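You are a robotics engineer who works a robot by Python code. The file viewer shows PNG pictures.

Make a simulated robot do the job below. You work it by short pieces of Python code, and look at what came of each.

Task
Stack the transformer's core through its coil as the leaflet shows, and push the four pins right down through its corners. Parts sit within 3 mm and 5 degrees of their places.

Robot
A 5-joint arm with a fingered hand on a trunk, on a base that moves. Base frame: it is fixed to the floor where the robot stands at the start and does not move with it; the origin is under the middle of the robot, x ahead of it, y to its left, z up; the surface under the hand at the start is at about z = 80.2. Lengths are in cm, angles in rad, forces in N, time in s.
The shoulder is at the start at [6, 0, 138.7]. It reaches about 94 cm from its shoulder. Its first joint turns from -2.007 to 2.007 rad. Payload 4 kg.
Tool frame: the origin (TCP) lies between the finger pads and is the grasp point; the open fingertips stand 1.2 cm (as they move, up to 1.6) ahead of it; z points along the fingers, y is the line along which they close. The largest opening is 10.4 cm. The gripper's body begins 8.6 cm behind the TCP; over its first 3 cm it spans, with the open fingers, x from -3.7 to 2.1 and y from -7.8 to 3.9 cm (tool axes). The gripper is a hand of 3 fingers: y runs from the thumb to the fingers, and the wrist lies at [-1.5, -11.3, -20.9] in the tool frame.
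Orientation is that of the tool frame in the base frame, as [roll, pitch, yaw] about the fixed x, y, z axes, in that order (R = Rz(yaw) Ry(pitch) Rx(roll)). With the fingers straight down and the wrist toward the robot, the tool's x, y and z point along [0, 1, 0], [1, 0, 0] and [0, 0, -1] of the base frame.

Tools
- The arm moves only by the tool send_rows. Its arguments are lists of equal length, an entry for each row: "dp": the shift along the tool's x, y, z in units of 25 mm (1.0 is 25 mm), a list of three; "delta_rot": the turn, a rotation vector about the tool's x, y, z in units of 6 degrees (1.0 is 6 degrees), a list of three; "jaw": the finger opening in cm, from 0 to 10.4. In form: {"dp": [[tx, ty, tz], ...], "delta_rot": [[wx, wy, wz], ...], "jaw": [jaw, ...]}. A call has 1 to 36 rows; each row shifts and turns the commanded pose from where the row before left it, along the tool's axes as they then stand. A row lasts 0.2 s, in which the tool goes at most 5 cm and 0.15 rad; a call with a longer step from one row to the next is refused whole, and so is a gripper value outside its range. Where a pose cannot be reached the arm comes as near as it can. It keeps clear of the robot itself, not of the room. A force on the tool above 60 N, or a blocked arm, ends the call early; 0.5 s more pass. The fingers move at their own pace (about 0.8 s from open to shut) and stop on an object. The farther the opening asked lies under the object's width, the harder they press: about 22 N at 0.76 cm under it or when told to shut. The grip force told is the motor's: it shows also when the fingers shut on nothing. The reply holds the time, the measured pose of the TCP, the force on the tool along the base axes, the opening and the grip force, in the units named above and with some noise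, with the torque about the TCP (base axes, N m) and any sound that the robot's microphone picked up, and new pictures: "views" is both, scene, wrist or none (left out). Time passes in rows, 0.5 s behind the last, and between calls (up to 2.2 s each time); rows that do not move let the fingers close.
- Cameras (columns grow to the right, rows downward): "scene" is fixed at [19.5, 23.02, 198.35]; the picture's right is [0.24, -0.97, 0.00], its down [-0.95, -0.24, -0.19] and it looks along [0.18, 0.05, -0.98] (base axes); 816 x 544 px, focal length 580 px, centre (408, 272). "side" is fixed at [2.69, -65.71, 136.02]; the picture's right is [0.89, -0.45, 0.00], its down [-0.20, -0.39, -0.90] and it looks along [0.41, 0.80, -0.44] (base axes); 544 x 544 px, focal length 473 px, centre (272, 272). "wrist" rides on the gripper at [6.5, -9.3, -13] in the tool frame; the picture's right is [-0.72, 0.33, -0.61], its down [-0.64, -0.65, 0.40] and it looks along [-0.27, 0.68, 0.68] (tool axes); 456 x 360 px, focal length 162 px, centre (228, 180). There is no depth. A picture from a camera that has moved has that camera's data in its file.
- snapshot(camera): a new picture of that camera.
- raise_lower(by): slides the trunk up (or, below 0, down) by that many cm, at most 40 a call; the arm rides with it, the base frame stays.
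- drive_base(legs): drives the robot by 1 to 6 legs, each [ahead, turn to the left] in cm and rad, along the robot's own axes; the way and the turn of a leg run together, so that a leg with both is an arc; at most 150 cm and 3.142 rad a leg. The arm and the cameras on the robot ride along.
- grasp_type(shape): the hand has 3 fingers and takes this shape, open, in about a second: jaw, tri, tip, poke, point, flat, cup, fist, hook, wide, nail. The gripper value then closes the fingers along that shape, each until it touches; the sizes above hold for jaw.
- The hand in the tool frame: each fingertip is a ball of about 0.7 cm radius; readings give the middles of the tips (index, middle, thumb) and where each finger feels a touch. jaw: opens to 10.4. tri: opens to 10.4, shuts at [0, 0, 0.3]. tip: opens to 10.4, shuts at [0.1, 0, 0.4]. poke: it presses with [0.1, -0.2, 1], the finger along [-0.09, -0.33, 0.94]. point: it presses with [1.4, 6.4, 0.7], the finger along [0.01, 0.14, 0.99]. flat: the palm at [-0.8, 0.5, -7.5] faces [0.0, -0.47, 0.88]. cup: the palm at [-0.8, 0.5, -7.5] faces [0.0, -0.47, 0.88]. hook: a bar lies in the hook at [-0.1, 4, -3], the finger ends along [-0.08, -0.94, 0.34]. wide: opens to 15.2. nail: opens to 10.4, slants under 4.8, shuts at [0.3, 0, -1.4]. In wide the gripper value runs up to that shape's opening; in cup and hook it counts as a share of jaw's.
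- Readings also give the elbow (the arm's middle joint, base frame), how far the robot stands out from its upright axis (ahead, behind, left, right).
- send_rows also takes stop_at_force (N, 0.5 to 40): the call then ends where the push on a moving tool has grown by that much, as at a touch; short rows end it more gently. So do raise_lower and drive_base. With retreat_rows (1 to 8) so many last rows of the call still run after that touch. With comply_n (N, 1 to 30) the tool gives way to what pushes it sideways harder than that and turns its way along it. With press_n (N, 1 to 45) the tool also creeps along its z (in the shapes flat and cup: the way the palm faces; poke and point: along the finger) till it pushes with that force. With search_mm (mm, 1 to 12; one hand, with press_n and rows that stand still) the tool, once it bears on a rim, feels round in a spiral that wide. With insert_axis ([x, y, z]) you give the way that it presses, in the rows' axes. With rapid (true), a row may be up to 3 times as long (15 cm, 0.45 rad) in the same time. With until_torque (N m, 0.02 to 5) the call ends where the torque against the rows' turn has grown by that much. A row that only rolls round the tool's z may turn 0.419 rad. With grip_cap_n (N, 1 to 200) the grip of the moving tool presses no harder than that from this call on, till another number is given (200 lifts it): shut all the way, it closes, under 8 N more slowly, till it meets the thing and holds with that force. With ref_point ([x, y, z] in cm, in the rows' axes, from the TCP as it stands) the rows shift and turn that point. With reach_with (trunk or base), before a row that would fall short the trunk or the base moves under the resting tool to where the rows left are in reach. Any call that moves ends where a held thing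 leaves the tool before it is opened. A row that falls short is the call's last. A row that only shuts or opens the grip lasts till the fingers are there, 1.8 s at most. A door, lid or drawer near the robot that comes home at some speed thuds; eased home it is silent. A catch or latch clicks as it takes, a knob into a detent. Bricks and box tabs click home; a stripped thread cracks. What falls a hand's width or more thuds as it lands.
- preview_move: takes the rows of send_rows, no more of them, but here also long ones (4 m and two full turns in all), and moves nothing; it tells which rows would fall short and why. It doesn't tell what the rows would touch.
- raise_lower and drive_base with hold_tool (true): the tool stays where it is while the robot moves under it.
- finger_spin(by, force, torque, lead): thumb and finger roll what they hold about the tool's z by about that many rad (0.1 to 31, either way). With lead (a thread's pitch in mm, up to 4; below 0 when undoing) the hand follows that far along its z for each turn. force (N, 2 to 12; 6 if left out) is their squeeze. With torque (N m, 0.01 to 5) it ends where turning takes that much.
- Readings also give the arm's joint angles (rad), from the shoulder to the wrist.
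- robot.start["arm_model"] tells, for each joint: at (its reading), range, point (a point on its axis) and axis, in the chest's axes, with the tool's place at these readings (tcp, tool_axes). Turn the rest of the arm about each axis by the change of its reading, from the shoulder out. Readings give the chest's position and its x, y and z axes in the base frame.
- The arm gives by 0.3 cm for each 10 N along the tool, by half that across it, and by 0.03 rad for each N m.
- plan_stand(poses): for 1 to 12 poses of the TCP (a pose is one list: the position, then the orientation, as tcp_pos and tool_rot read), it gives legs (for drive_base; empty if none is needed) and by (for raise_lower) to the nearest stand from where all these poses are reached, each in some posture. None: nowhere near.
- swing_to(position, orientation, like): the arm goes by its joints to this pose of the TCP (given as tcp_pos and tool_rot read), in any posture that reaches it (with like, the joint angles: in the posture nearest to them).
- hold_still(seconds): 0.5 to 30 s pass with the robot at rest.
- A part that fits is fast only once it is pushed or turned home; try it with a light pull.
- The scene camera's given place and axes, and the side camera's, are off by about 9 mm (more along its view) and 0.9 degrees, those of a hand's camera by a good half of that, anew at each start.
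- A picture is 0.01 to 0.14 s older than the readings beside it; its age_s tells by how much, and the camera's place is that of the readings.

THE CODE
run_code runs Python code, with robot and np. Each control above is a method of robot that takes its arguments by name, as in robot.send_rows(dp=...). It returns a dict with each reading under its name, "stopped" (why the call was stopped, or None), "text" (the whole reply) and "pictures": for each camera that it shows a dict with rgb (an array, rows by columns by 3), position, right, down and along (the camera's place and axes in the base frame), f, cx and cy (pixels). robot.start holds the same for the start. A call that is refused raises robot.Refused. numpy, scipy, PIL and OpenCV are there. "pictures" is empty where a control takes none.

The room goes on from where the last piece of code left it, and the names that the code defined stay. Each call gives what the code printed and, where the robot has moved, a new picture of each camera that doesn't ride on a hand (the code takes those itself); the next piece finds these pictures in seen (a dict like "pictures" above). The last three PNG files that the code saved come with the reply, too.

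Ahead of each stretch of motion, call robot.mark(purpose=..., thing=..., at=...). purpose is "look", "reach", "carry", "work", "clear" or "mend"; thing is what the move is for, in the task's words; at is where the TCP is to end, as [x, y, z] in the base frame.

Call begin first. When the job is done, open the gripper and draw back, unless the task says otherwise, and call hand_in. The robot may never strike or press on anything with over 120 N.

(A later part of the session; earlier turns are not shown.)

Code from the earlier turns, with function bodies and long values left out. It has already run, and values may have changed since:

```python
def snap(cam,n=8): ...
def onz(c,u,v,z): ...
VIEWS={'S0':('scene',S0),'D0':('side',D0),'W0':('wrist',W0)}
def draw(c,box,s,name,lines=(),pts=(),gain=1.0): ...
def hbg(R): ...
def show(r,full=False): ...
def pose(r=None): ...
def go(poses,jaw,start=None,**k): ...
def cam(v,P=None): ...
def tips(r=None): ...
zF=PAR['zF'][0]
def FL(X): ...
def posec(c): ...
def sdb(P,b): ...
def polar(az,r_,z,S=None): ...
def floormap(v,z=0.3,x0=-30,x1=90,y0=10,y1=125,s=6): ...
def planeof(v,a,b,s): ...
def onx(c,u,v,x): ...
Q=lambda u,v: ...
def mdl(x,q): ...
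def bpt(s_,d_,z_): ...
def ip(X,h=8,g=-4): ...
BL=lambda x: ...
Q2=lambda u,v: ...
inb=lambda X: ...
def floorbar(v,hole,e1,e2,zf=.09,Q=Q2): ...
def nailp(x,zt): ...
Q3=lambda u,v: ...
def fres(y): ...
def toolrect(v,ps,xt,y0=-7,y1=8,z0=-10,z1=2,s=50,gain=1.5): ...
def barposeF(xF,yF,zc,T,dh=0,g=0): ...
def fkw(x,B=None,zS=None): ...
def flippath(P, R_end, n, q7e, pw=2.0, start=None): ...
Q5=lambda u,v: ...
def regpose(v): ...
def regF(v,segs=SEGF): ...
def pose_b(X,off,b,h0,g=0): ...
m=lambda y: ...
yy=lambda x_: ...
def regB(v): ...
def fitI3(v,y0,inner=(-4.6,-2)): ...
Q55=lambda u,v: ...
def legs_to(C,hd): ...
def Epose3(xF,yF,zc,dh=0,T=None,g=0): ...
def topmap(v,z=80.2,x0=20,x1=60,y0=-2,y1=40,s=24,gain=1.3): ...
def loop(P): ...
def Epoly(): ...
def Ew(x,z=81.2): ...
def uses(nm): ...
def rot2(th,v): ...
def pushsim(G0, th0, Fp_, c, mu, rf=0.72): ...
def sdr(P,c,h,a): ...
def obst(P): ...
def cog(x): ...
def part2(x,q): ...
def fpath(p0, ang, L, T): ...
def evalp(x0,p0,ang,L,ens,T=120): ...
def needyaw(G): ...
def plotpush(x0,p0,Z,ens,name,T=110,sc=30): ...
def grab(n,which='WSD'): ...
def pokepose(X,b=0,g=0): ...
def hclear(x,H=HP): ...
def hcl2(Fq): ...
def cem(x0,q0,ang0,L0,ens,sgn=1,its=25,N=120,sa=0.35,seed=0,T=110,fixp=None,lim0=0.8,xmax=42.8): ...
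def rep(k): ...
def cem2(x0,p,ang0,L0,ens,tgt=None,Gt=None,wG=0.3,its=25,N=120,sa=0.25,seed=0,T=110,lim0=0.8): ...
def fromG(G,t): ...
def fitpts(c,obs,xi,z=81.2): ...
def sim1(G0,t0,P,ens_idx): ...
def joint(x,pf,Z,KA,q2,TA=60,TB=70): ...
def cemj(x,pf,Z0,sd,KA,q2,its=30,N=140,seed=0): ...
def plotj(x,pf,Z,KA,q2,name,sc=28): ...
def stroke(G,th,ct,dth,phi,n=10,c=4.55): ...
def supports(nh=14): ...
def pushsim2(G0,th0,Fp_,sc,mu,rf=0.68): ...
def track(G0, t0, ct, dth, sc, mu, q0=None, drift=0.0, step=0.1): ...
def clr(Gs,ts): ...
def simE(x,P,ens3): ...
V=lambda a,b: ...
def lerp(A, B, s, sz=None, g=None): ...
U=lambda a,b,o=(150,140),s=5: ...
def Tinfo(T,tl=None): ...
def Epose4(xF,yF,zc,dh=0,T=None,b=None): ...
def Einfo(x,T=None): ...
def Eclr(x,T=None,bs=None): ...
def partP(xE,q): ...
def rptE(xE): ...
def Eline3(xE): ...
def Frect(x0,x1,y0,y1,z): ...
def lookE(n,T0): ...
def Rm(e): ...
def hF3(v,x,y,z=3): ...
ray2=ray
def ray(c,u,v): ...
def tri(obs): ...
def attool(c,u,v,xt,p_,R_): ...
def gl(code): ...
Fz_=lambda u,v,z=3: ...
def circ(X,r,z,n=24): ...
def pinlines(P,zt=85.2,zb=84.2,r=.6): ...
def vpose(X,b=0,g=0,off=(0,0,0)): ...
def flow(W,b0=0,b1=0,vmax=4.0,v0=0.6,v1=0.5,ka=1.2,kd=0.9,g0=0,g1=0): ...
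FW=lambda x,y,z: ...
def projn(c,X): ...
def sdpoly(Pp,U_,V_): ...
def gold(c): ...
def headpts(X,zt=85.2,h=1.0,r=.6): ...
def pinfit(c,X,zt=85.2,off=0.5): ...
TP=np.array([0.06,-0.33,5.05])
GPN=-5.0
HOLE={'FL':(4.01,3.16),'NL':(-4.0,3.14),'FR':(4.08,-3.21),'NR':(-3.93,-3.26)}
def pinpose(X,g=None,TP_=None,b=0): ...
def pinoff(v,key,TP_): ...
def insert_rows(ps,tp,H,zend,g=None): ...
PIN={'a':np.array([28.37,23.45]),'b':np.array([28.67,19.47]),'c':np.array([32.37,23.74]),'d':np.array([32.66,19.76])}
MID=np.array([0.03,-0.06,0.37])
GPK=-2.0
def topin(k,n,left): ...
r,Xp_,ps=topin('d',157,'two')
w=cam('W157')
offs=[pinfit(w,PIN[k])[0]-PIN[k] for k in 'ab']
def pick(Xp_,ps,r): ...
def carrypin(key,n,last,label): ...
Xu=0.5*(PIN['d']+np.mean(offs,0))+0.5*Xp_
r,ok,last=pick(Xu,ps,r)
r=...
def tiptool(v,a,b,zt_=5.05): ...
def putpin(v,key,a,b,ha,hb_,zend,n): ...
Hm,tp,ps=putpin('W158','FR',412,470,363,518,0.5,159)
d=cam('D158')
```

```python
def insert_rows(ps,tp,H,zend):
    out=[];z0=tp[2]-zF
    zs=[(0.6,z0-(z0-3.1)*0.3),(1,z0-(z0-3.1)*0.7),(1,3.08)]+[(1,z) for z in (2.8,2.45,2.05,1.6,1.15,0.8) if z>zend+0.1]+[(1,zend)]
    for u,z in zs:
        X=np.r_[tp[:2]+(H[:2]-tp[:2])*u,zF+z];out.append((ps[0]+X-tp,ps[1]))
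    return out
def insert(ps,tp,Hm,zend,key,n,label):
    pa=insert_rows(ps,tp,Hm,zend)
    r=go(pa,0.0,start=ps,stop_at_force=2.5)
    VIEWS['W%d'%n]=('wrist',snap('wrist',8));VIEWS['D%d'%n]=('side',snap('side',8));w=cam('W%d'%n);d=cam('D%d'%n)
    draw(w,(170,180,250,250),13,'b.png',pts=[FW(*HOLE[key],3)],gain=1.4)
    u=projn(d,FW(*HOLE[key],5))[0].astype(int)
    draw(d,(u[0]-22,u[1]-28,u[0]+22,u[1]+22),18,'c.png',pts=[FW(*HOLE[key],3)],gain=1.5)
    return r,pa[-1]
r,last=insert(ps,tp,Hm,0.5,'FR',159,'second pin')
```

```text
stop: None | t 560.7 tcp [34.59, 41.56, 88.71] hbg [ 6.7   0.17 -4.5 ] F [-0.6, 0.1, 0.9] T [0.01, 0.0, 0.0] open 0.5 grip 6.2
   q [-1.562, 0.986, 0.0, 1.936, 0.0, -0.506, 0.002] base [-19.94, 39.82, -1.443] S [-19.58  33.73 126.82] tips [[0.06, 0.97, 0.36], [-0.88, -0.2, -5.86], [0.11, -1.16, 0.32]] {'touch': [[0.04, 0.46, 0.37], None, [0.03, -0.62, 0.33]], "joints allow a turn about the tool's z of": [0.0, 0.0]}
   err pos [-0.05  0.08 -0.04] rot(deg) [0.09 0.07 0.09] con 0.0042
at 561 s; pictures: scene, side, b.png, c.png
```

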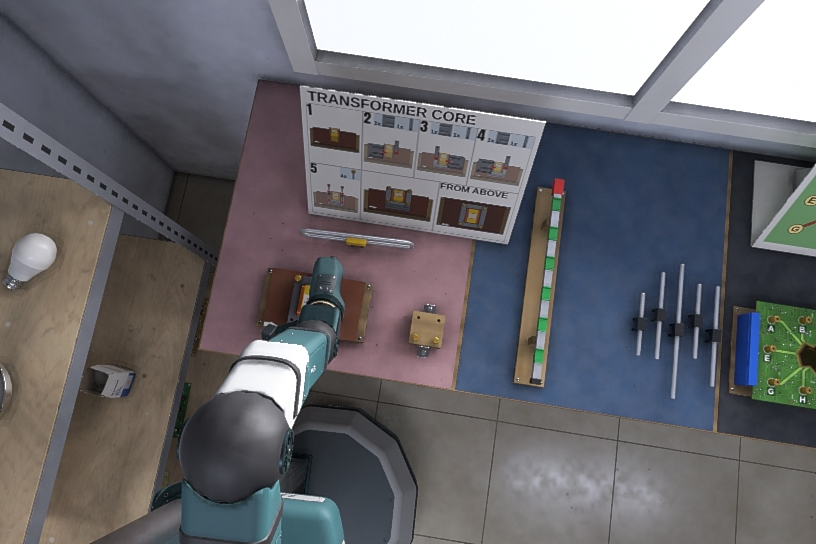

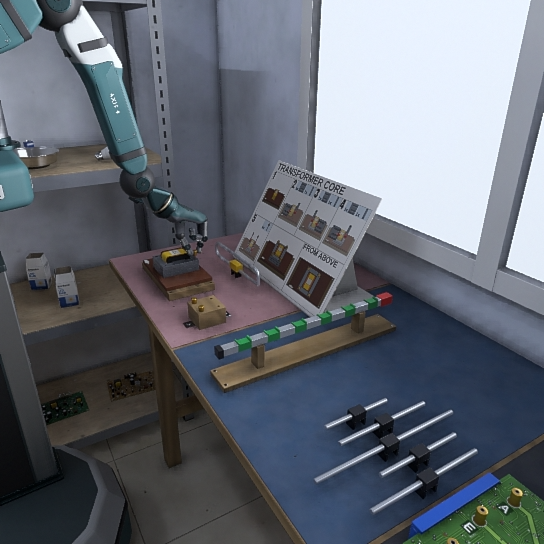

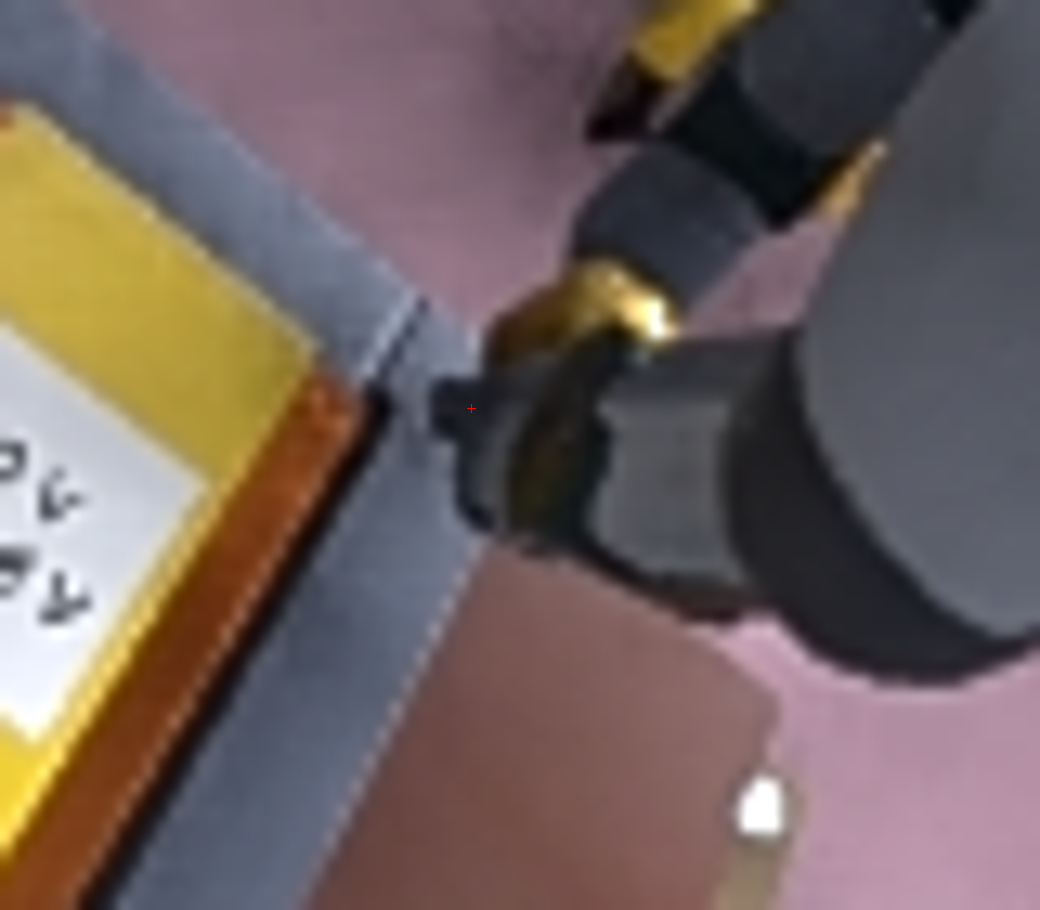

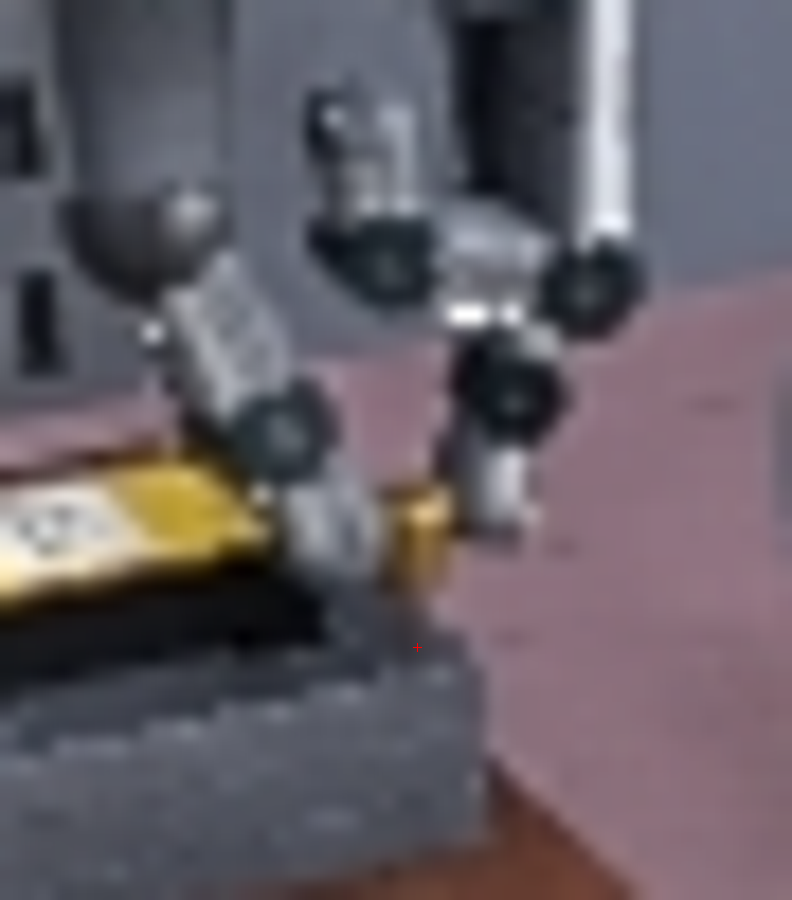

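```python
def release_to(last,k,n,left,label):
    p,R=last;g0=hbg(R)[2];hv=vpose([*PIN[k],86.3],0,GPK,off=MID)
    robot.mark(purpose='clear',thing=label,at=list(np.round(p+[0,0,1.6],2)))
    r=show(robot.send_rows(dp=[[0,0,0]],delta_rot=[[0,0,0]],jaw=[2.1]))
    p1=p+np.array([0,0,1.7]);D=(hv[0]-p)*[1,1,0]
    W=[p,p+[0,0,1.2],p1+D/np.linalg.norm(D)*1.6+[0,0,0.2],p1+D*.4+[0,0,0.0],p1+D*.75+[0,0,-1.2],hv[0]-D/np.linalg.norm(D)*1.3+[0,0,1.0],hv[0]]
    pa=flow(W,vmax=4.2,v0=0.7,g0=g0,g1=GPK);pa[-1]=hv
    robot.mark(purpose='reach',thing='pin %s of four'%left,at=list(np.round([*PIN[k],85.45],2)))
    r=go(pa,2.1,start=last)
    VIEWS['W%d'%n]=('wrist',snap('wrist',8));w=cam('W%d'%n);ps=posec(VIEWS['W%d'%n][1]);o=pinfit(w,PIN[k])
    print('fit',o,o[0]-PIN[k],'in tool',ps[1].T@(np.r_[o[0],85.2]-ps[0]),ps[0])
    draw(w,(150,150,270,270),8,'a.png',lines=pinlines({k:o[0]},85.2,84.2,.6)+[circ(PIN[j]+o[0]-PIN[k],.3,84.2) for j in 'cd'],pts=list(tips(r)[[0,2]]),gain=1.3)
    grab(n,'D');draw(cam('D%d'%n),(150,230,210,285),16,'b.png',lines=[circ(FW(*HOLE[j],3),.6,zF+4) for j in HOLE],gain=1.5)
    return r,o[0],ps
r,Xp_,ps=release_to(last,'a',160,'three','second pin')
```

```text
stop: None | t 562.0 tcp [34.6, 41.55, 88.72] hbg [ 6.65  0.11 -4.67] F [-0.4, 0.3, 0.5] T [0.0, 0.02, -0.01] open 2.08 grip 0.1
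   q [-1.562, 0.986, 0.0, 1.936, 0.0, -0.506, 0.002] base [-19.94, 39.82, -1.443] S [-19.58  33.73 126.82] tips [[0.03, 1.76, 0.48], [-0.93, -0.28, -4.85], [-0.02, -1.96, 0.34]] {'mean force': [-0.01, 0.13, 0.33], "joints allow a turn about the tool's z of": [0.0, 0.0]}
stop: None | t 564.3 tcp [28.41, 23.51, 86.8] hbg [-13.92   0.23  -2.38] F [0.3, -0.4, -0.5] T [0.0, -0.01, -0.02] open 2.08 grip 0.1
   q [-1.203, 0.993, 0.0, 2.075, 0.0, -0.613, 0.002] base [-19.94, 39.82, -1.443] S [-19.58  33.72 126.82] tips [[0.03, 1.76, 0.48], [-0.91, -0.49, -4.87], [-0.02, -1.96, 0.34]] {"joints allow a turn about the tool's z of": [0.0, 0.0]}
   err pos [0.   0.1  0.13] rot(deg) [ 0.13 -0.43 -0.02] con 0.0023
fit (array([28.46, 23.54]), np.float64(0.28), np.float64(0.58)) [0.09 0.09] in tool [ 0.1  -0.04  1.5 ] [28.41 23.45 86.7 ]
at 564 s; pictures: scene, side, a.png, b.png
```

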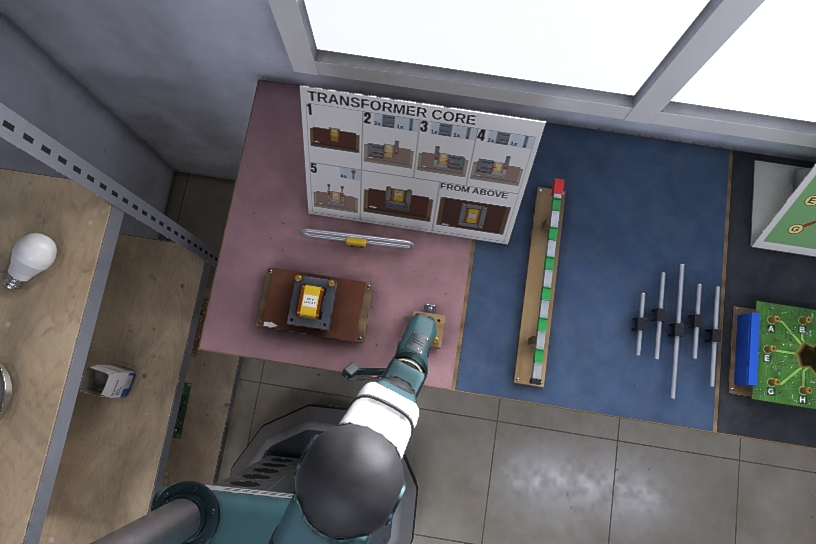

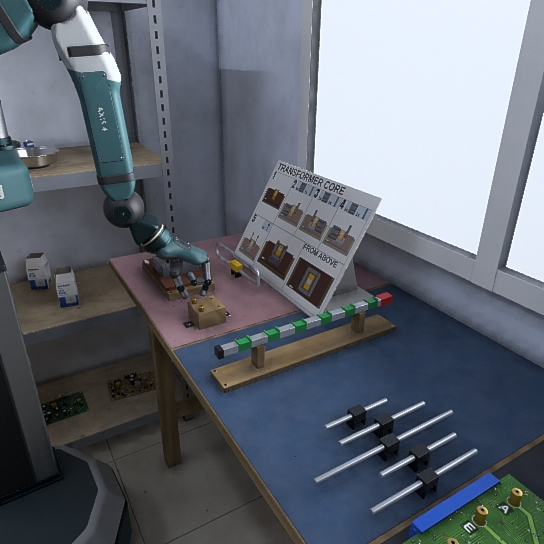

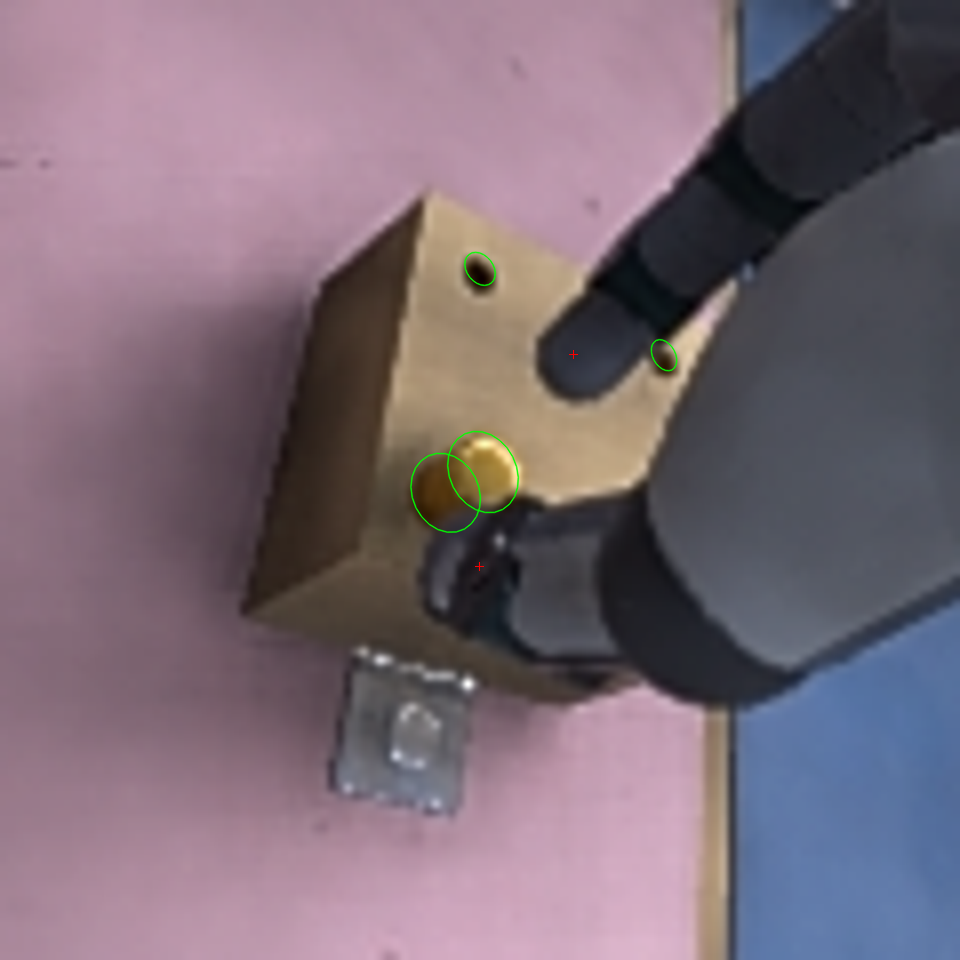

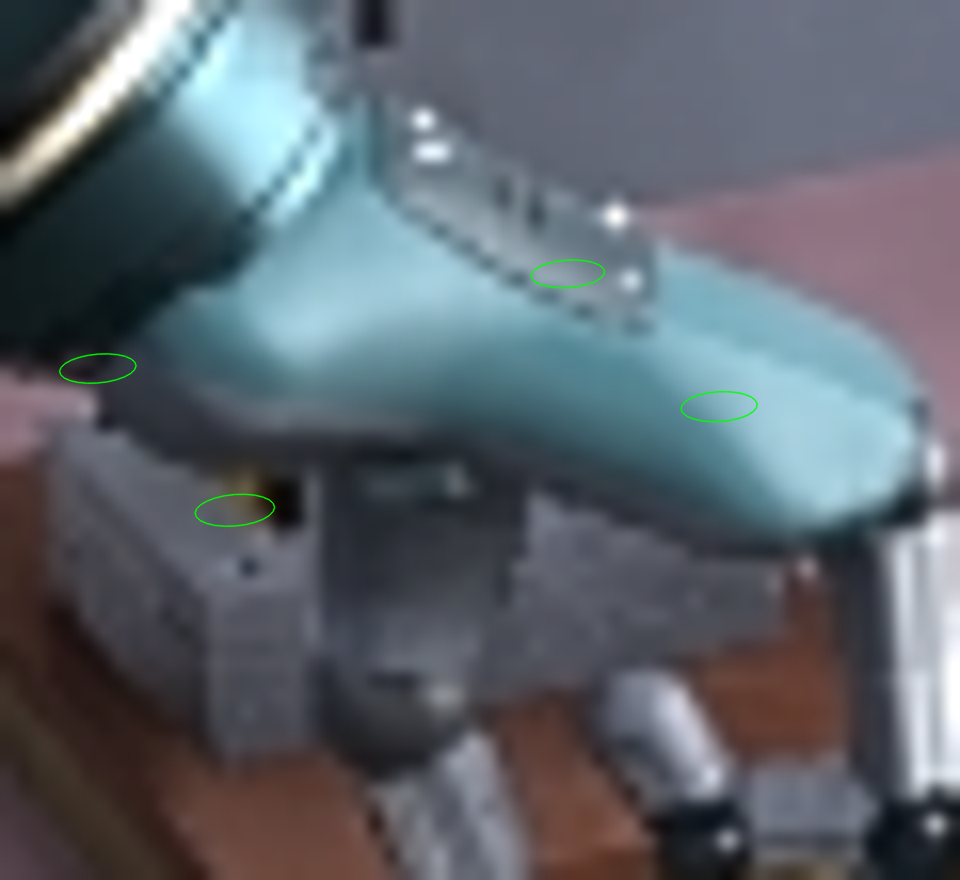

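```python
r,ok,last=pick(Xp_-np.array([0.02,0]),ps,r);print(ok)
if ok: r=carrypin('NL',161,last,'third pin: to the near left corner hole')
```

```text
stop: None | t 565.7 tcp [28.31, 23.4, 85.43] hbg [-13.92   0.23  -2.38] F [0.0, -0.3, 1.1] T [0.01, 0.02, 0.01] open 2.08 grip 0.1
   q [-1.204, 1.031, 0.0, 2.054, 0.0, -0.632, 0.002] base [-19.94, 39.82, -1.443] S [-19.57  33.72 126.82] tips [[0.03, 1.76, 0.48], [-0.91, -0.49, -4.87], [-0.02, -1.96, 0.34]] {"joints allow a turn about the tool's z of": [0.0, 0.0]}
   err pos [-0.16 -0.1  -0.02] rot(deg) [ 0.18 -0.14  0.11] con 0.0046
stop: None | t 567.0 tcp [28.3, 23.41, 85.44] hbg [-13.92   0.23  -2.38] F [-0.2, -0.6, 0.4] T [-0.02, -0.02, -0.02] open 0.87 grip 5.8
   q [-1.204, 1.031, 0.0, 2.054, 0.0, -0.63, 0.002] base [-19.94, 39.82, -1.443] S [-19.58  33.72 126.82] tips [[0.04, 1.03, 0.35], [-0.91, -0.37, -5.08], [0.0, -1.15, 0.33]] {'mean force': [-0.09, -0.17, 0.01], 'touch': [[0.09, 0.47, 0.42], None, [0.03, -0.58, 0.26]], "joints allow a turn about the tool's z of": [0.0, 0.0]}
True
[[-3.5, -20.7, 2.0], [-3.5, -19.4, 3.2], [-3.6, -17.0, 4.1], [-3.6, -13.9, 4.7], [-3.7, -10.4, 4.8], [-3.8, -7.1, 4.8], [-3.8, -4.2, 4.8], [-3.9, -1.6, 4.8], [-3.9, 0.5, 4.7], [-4.0, 2.1, 4.3], [-4.0, 3.1, 3.8]]
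stop: None | t 570.9 tcp [25.93, 47.43, 91.74] hbg [15.07  0.12 -5.02] F [0.1, -0.1, -0.4] T [0.01, -0.01, -0.03] open 0.87 grip 5.7
   q [-1.707, 0.84, 0.0, 2.22, 0.0, -0.651, 0.0] base [-19.94, 39.82, -1.443] S [-19.58  33.73 126.82] tips [[0.04, 1.03, 0.35], [-0.84, -0.19, -5.88], [0.0, -1.15, 0.33]] {'touch': [[0.07, 0.42, 0.41], None, [-0.05, -0.62, 0.31]], "joints allow a turn about the tool's z of": [0.0, 0.0]}
   err pos [-0.05  0.07 -0.27] rot(deg) [0.12 0.01 0.23] con 0.0045
at 571 s; pictures: scene, side, a.png, b.png
```

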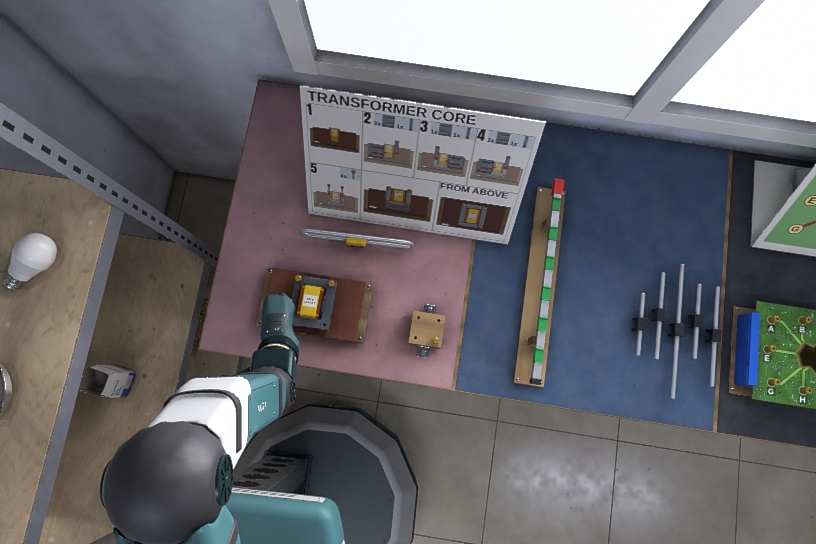

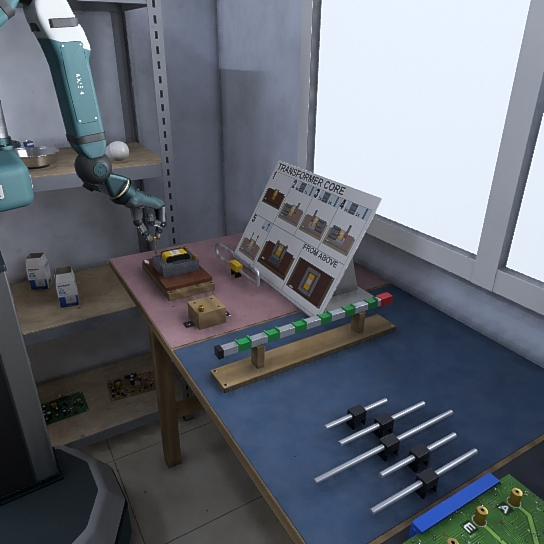

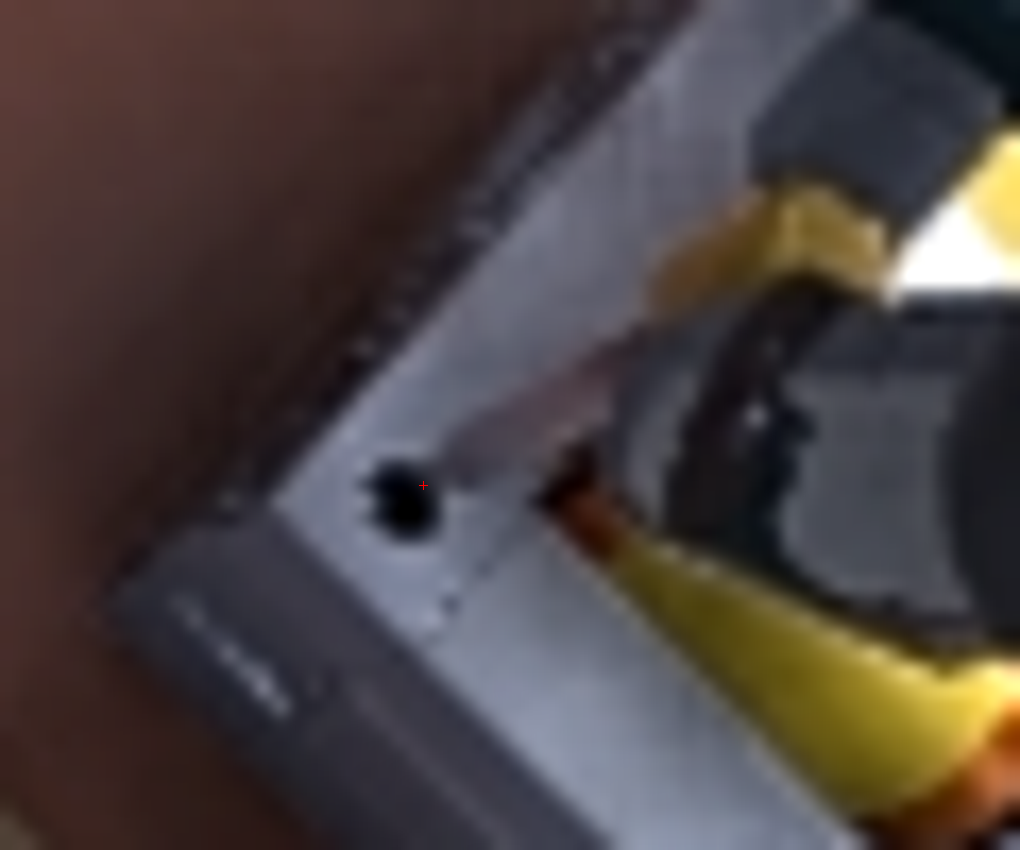

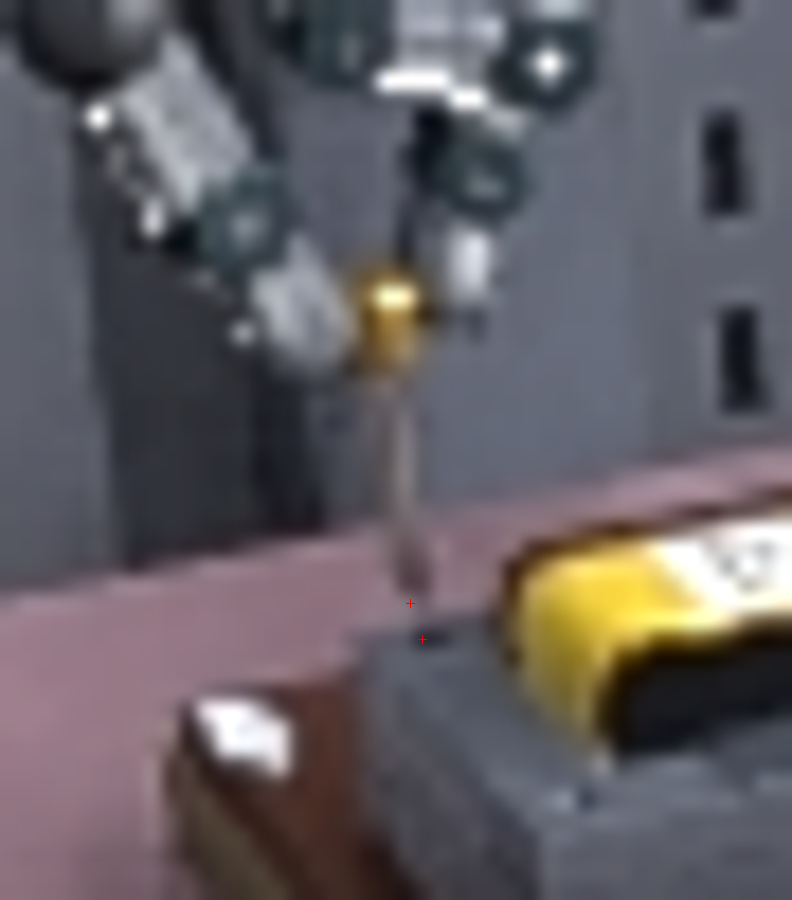

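```python
Hm,tp,ps=putpin('W161','NL',428,481,403,499,0.5,162)
d=cam('D161')
print('side: predicted tip-hole px',projn(d,tp)[0]-projn(d,Hm)[0],'seen',np.array([415-427,600-637])/18)
```

```text
tip tool [ 0.04 -0.28  5.05]
hole px [194.   219.45] F [-3.9   3.21  2.99] tip F [-4.02  3.29  3.53] tip px [195.18 218.29] hbg [15.05 -0.07 -5.  ]
manual hole [-3.92  3.25  2.99]
shift [ 0.11 -0.06 -0.54]
side: predicted tip-hole px [-0.68 -1.94] seen [-0.67 -2.06]
at 571 s; pictures: none, as the robot has not moved
```

```python
r,last=insert(ps,tp,Hm,0.4,'NL',162,'third pin')
```

```text
stop: None | t 573.3 tcp [25.96, 47.44, 88.58] hbg [15.01  0.12 -5.02] F [-0.6, -0.1, -0.6] T [-0.03, 0.0, -0.01] open 0.87 grip 6.9
   q [-1.705, 0.942, 0.0, 2.171, 0.0, -0.703, -0.002] base [-19.94, 39.82, -1.443] S [-19.57  33.73 126.82] tips [[0.04, 1.03, 0.35], [-0.84, -0.19, -5.88], [0.0, -1.15, 0.33]] {'touch': [[0.07, 0.55, 0.34], None, [0.0, -0.63, 0.3]], "joints allow a turn about the tool's z of": [0.0, 0.0]}
   err pos [-0.04 -0.02 -0.06] rot(deg) [ 0.18  0.03 -0.02] con 0.0035
at 573 s; pictures: scene, side, b.png, c.png
```

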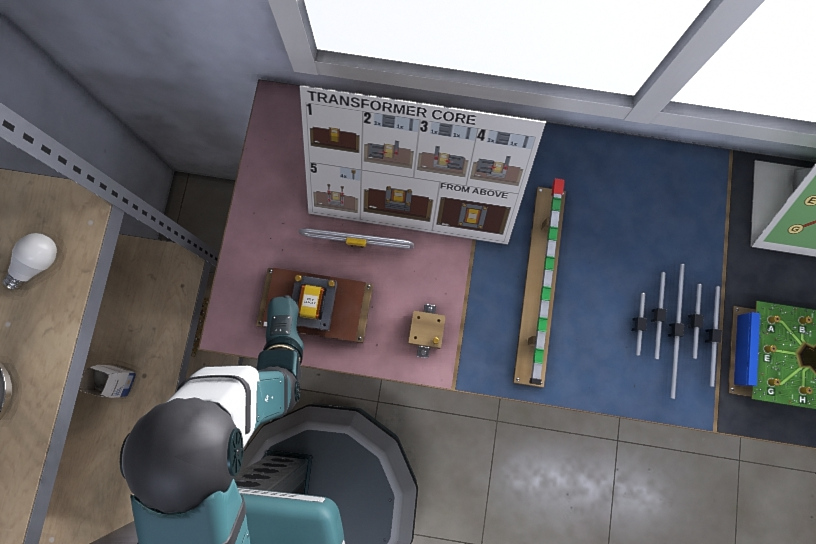

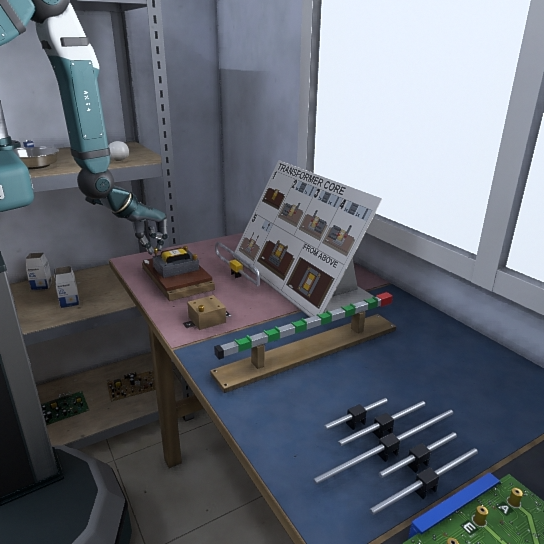

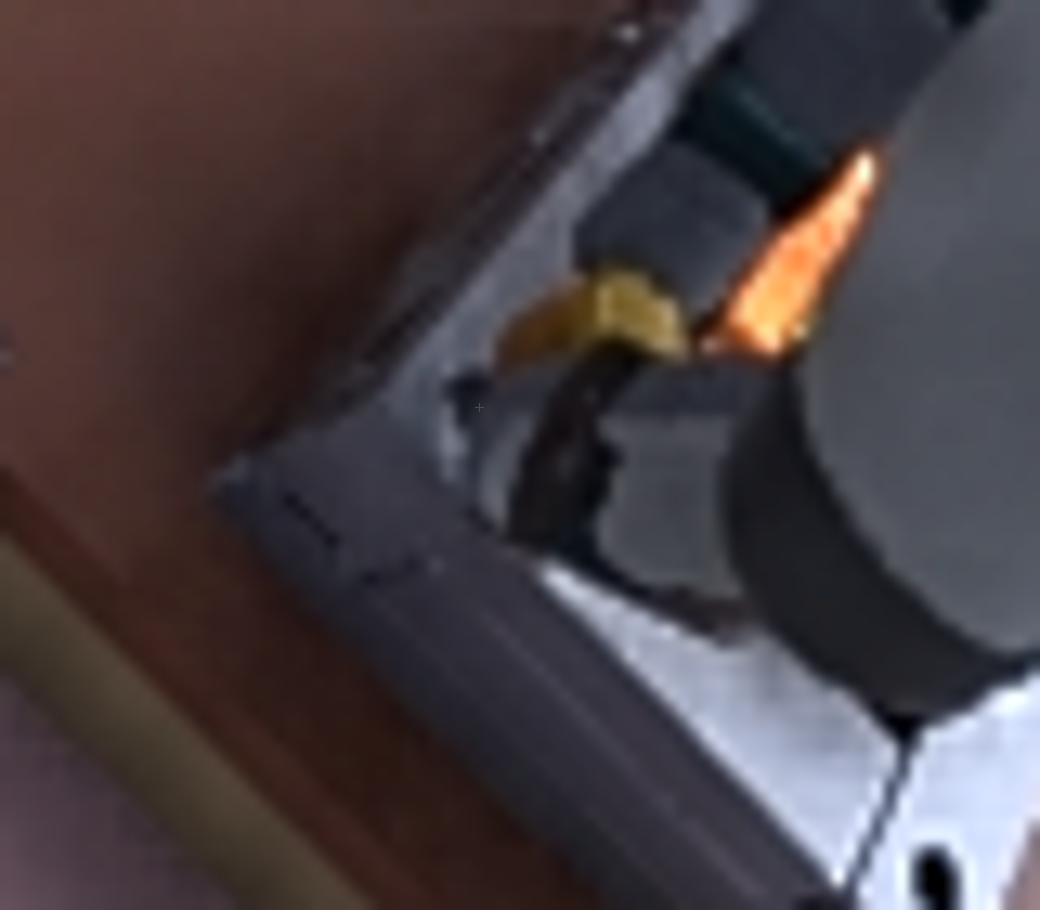

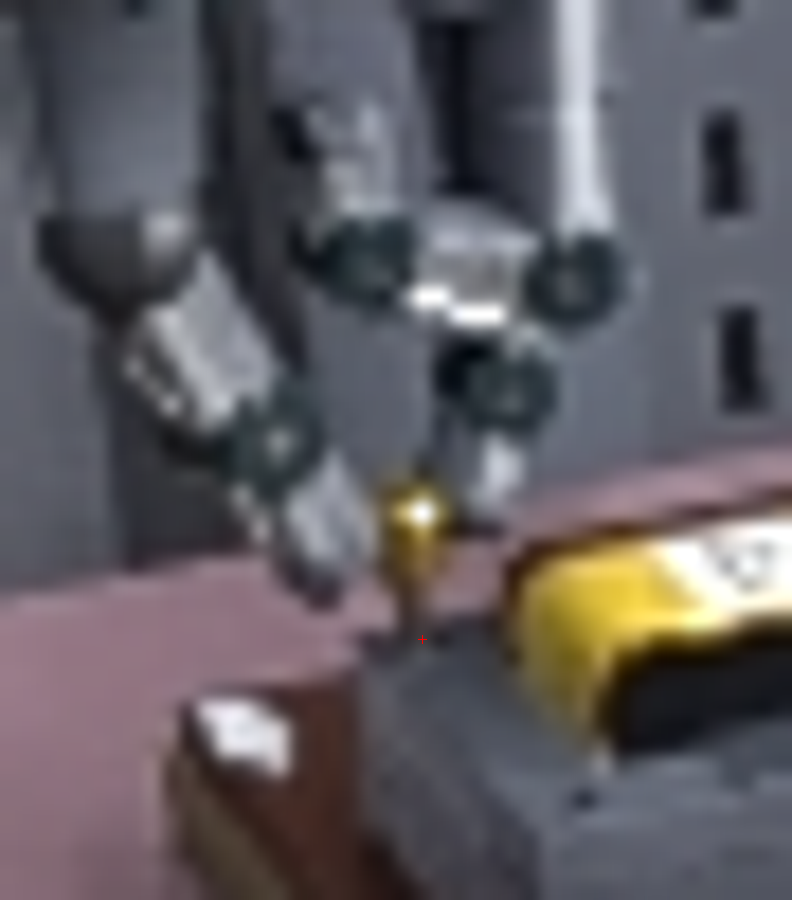

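```python
r,Xp_,ps=release_to(last,'b',163,'four','third pin')
```

```text
stop: None | t 574.6 tcp [25.96, 47.44, 88.62] hbg [15.02  0.06 -5.02] F [-0.9, -0.4, -0.6] T [0.01, 0.01, 0.01] open 2.03 grip 0.1
   q [-1.705, 0.941, 0.0, 2.171, 0.0, -0.703, -0.002] base [-19.94, 39.82, -1.443] S [-19.58  33.73 126.82] tips [[-0.01, 1.82, 0.39], [-0.88, -0.34, -4.92], [0.05, -1.82, 0.33]] {'mean force': [-0.1, -0.06, 0.07], "joints allow a turn about the tool's z of": [0.0, 0.0]}
stop: None | t 577.3 tcp [28.43, 19.2, 86.69] hbg [-18.32  -0.06  -1.92] F [0.9, -0.3, -0.2] T [0.01, -0.02, 0.02] open 2.04 grip 0.0
   q [-1.124, 0.997, 0.0, 2.037, 0.0, -0.571, 0.002] base [-19.94, 39.82, -1.443] S [-19.58  33.72 126.82] tips [[-0.05, 1.73, 0.48], [-0.93, -0.41, -4.69], [0.05, -1.82, 0.33]] {"joints allow a turn about the tool's z of": [0.0, 0.0]}
   err pos [-0.28 -0.23  0.02] rot(deg) [-0.03  0.09 -0.11] con 0.002
fit (array([28.74, 19.56]), np.float64(0.27), np.float64(0.6)) [0.07 0.09] in tool [0.26 0.08 1.61] [28.54 19.35 86.8 ]
at 577 s; pictures: scene, side, a.png, b.png
```

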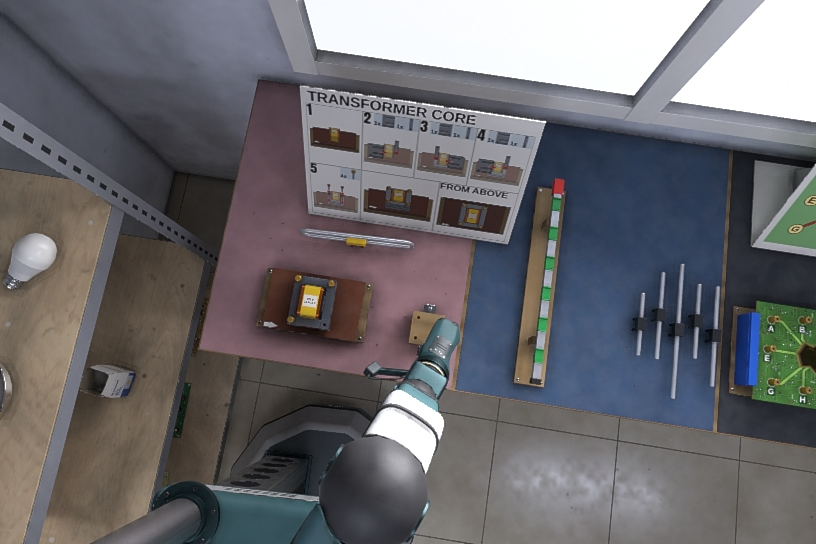

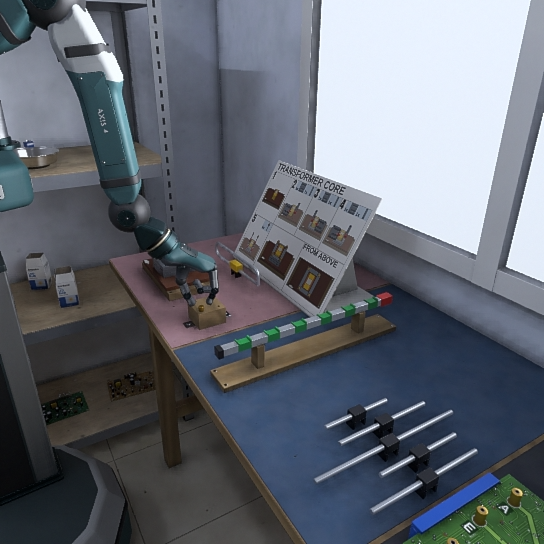

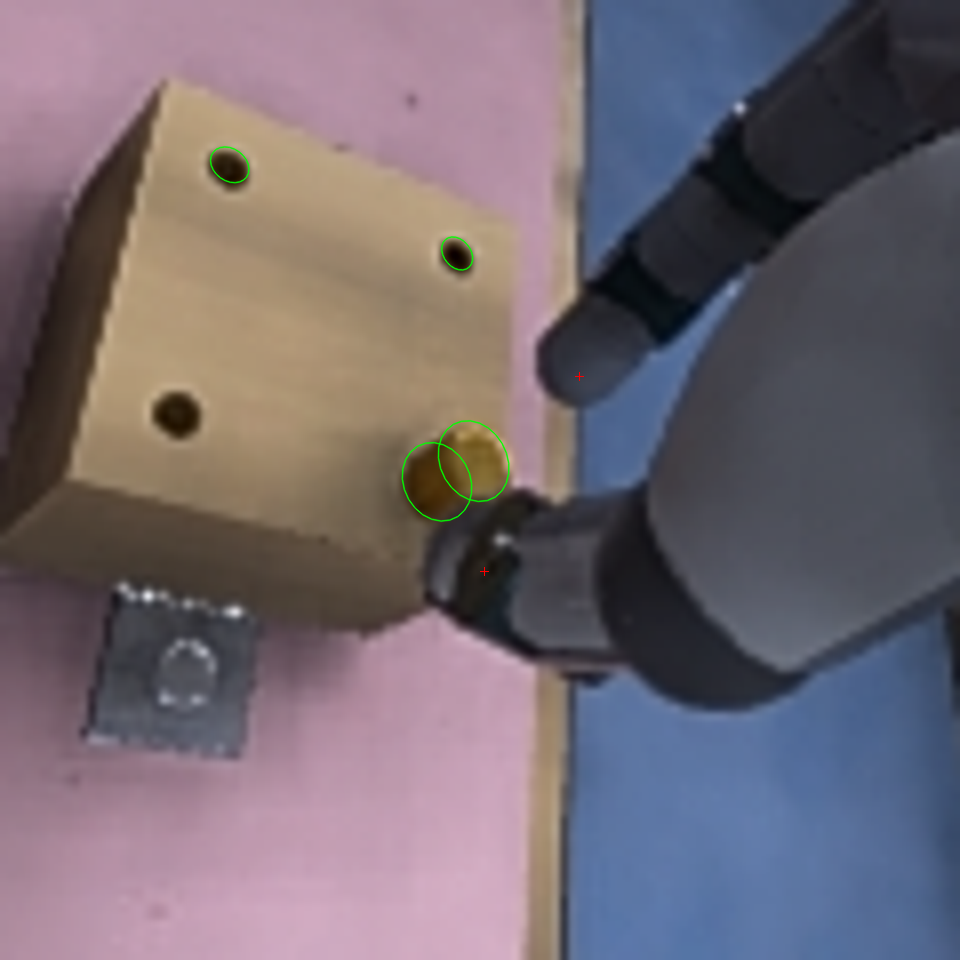

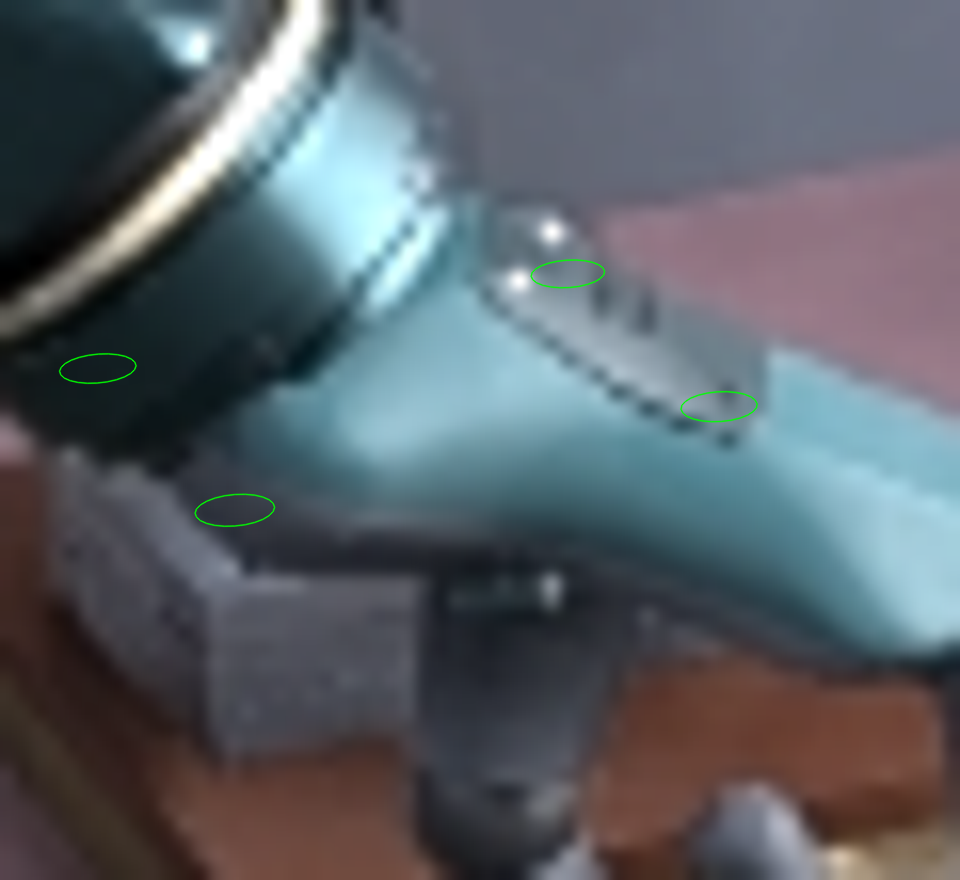

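```python
r,ok,last=pick(Xp_-np.array([0.02,0.02]),ps,r);print(ok)
if ok: r=carrypin('NR',164,last,'fourth pin: to the near right corner hole')
```

```text
stop: None | t 578.7 tcp [28.72, 19.48, 85.45] hbg [-18.21   0.06  -1.92] F [-0.9, -0.5, 0.6] T [0.0, -0.01, 0.04] open 2.04 grip 0.0
   q [-1.127, 1.037, 0.0, 2.005, 0.0, -0.581, 0.003] base [-19.94, 39.82, -1.443] S [-19.58  33.72 126.82] tips [[-0.05, 1.73, 0.48], [-0.93, -0.41, -4.69], [0.05, -1.82, 0.33]] {"joints allow a turn about the tool's z of": [0.0, 0.0]}
   err pos [-0.04 -0.01 -0.  ] rot(deg) [0.   0.02 0.2 ] con 0.0001
stop: None | t 580.0 tcp [28.73, 19.47, 85.47] hbg [-18.21   0.06  -1.92] F [0.4, 0.3, 0.4] T [-0.02, 0.0, 0.03] open 0.62 grip 6.1
   q [-1.127, 1.037, 0.0, 2.005, 0.0, -0.581, 0.003] base [-19.94, 39.82, -1.443] S [-19.58  33.72 126.82] tips [[0.11, 0.91, 0.39], [-0.92, -0.31, -5.08], [-0.05, -1.26, 0.27]] {'mean force': [0.14, 0.17, -0.02], 'touch': [[0.05, 0.5, 0.38], None, [0.04, -0.75, 0.28]], "joints allow a turn about the tool's z of": [0.0, 0.0]}
True
[[-3.5, -24.7, 2.0], [-3.5, -23.4, 3.2], [-3.6, -21.1, 3.9], [-3.6, -18.0, 4.4], [-3.7, -14.7, 4.4], [-3.7, -11.7, 4.4], [-3.8, -9.1, 4.4], [-3.8, -6.9, 4.4], [-3.9, -5.1, 4.4], [-3.9, -3.9, 4.2], [-3.9, -3.3, 3.8]]
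stop: None | t 583.6 tcp [26.51, 40.84, 91.89] hbg [ 7.25 -0.17 -4.73] F [0.2, 0.5, -0.2] T [0.0, 0.04, -0.01] open 0.56 grip 6.0
   q [-1.567, 0.831, 0.0, 2.246, 0.0, -0.661, -0.003] base [-19.94, 39.82, -1.443] S [-19.56  33.74 126.82] tips [[0.11, 0.91, 0.39], [-0.84, -0.35, -5.8], [-0.05, -1.26, 0.27]] {'touch': [[0.03, 0.45, 0.4], None, [0.12, -0.75, 0.35]], "joints allow a turn about the tool's z of": [0.0, 0.0]}
   err pos [ 0.01 -0.15 -0.12] rot(deg) [-0.2   0.24  0.11] con 0.0017
at 584 s; pictures: scene, side, a.png, b.png
```

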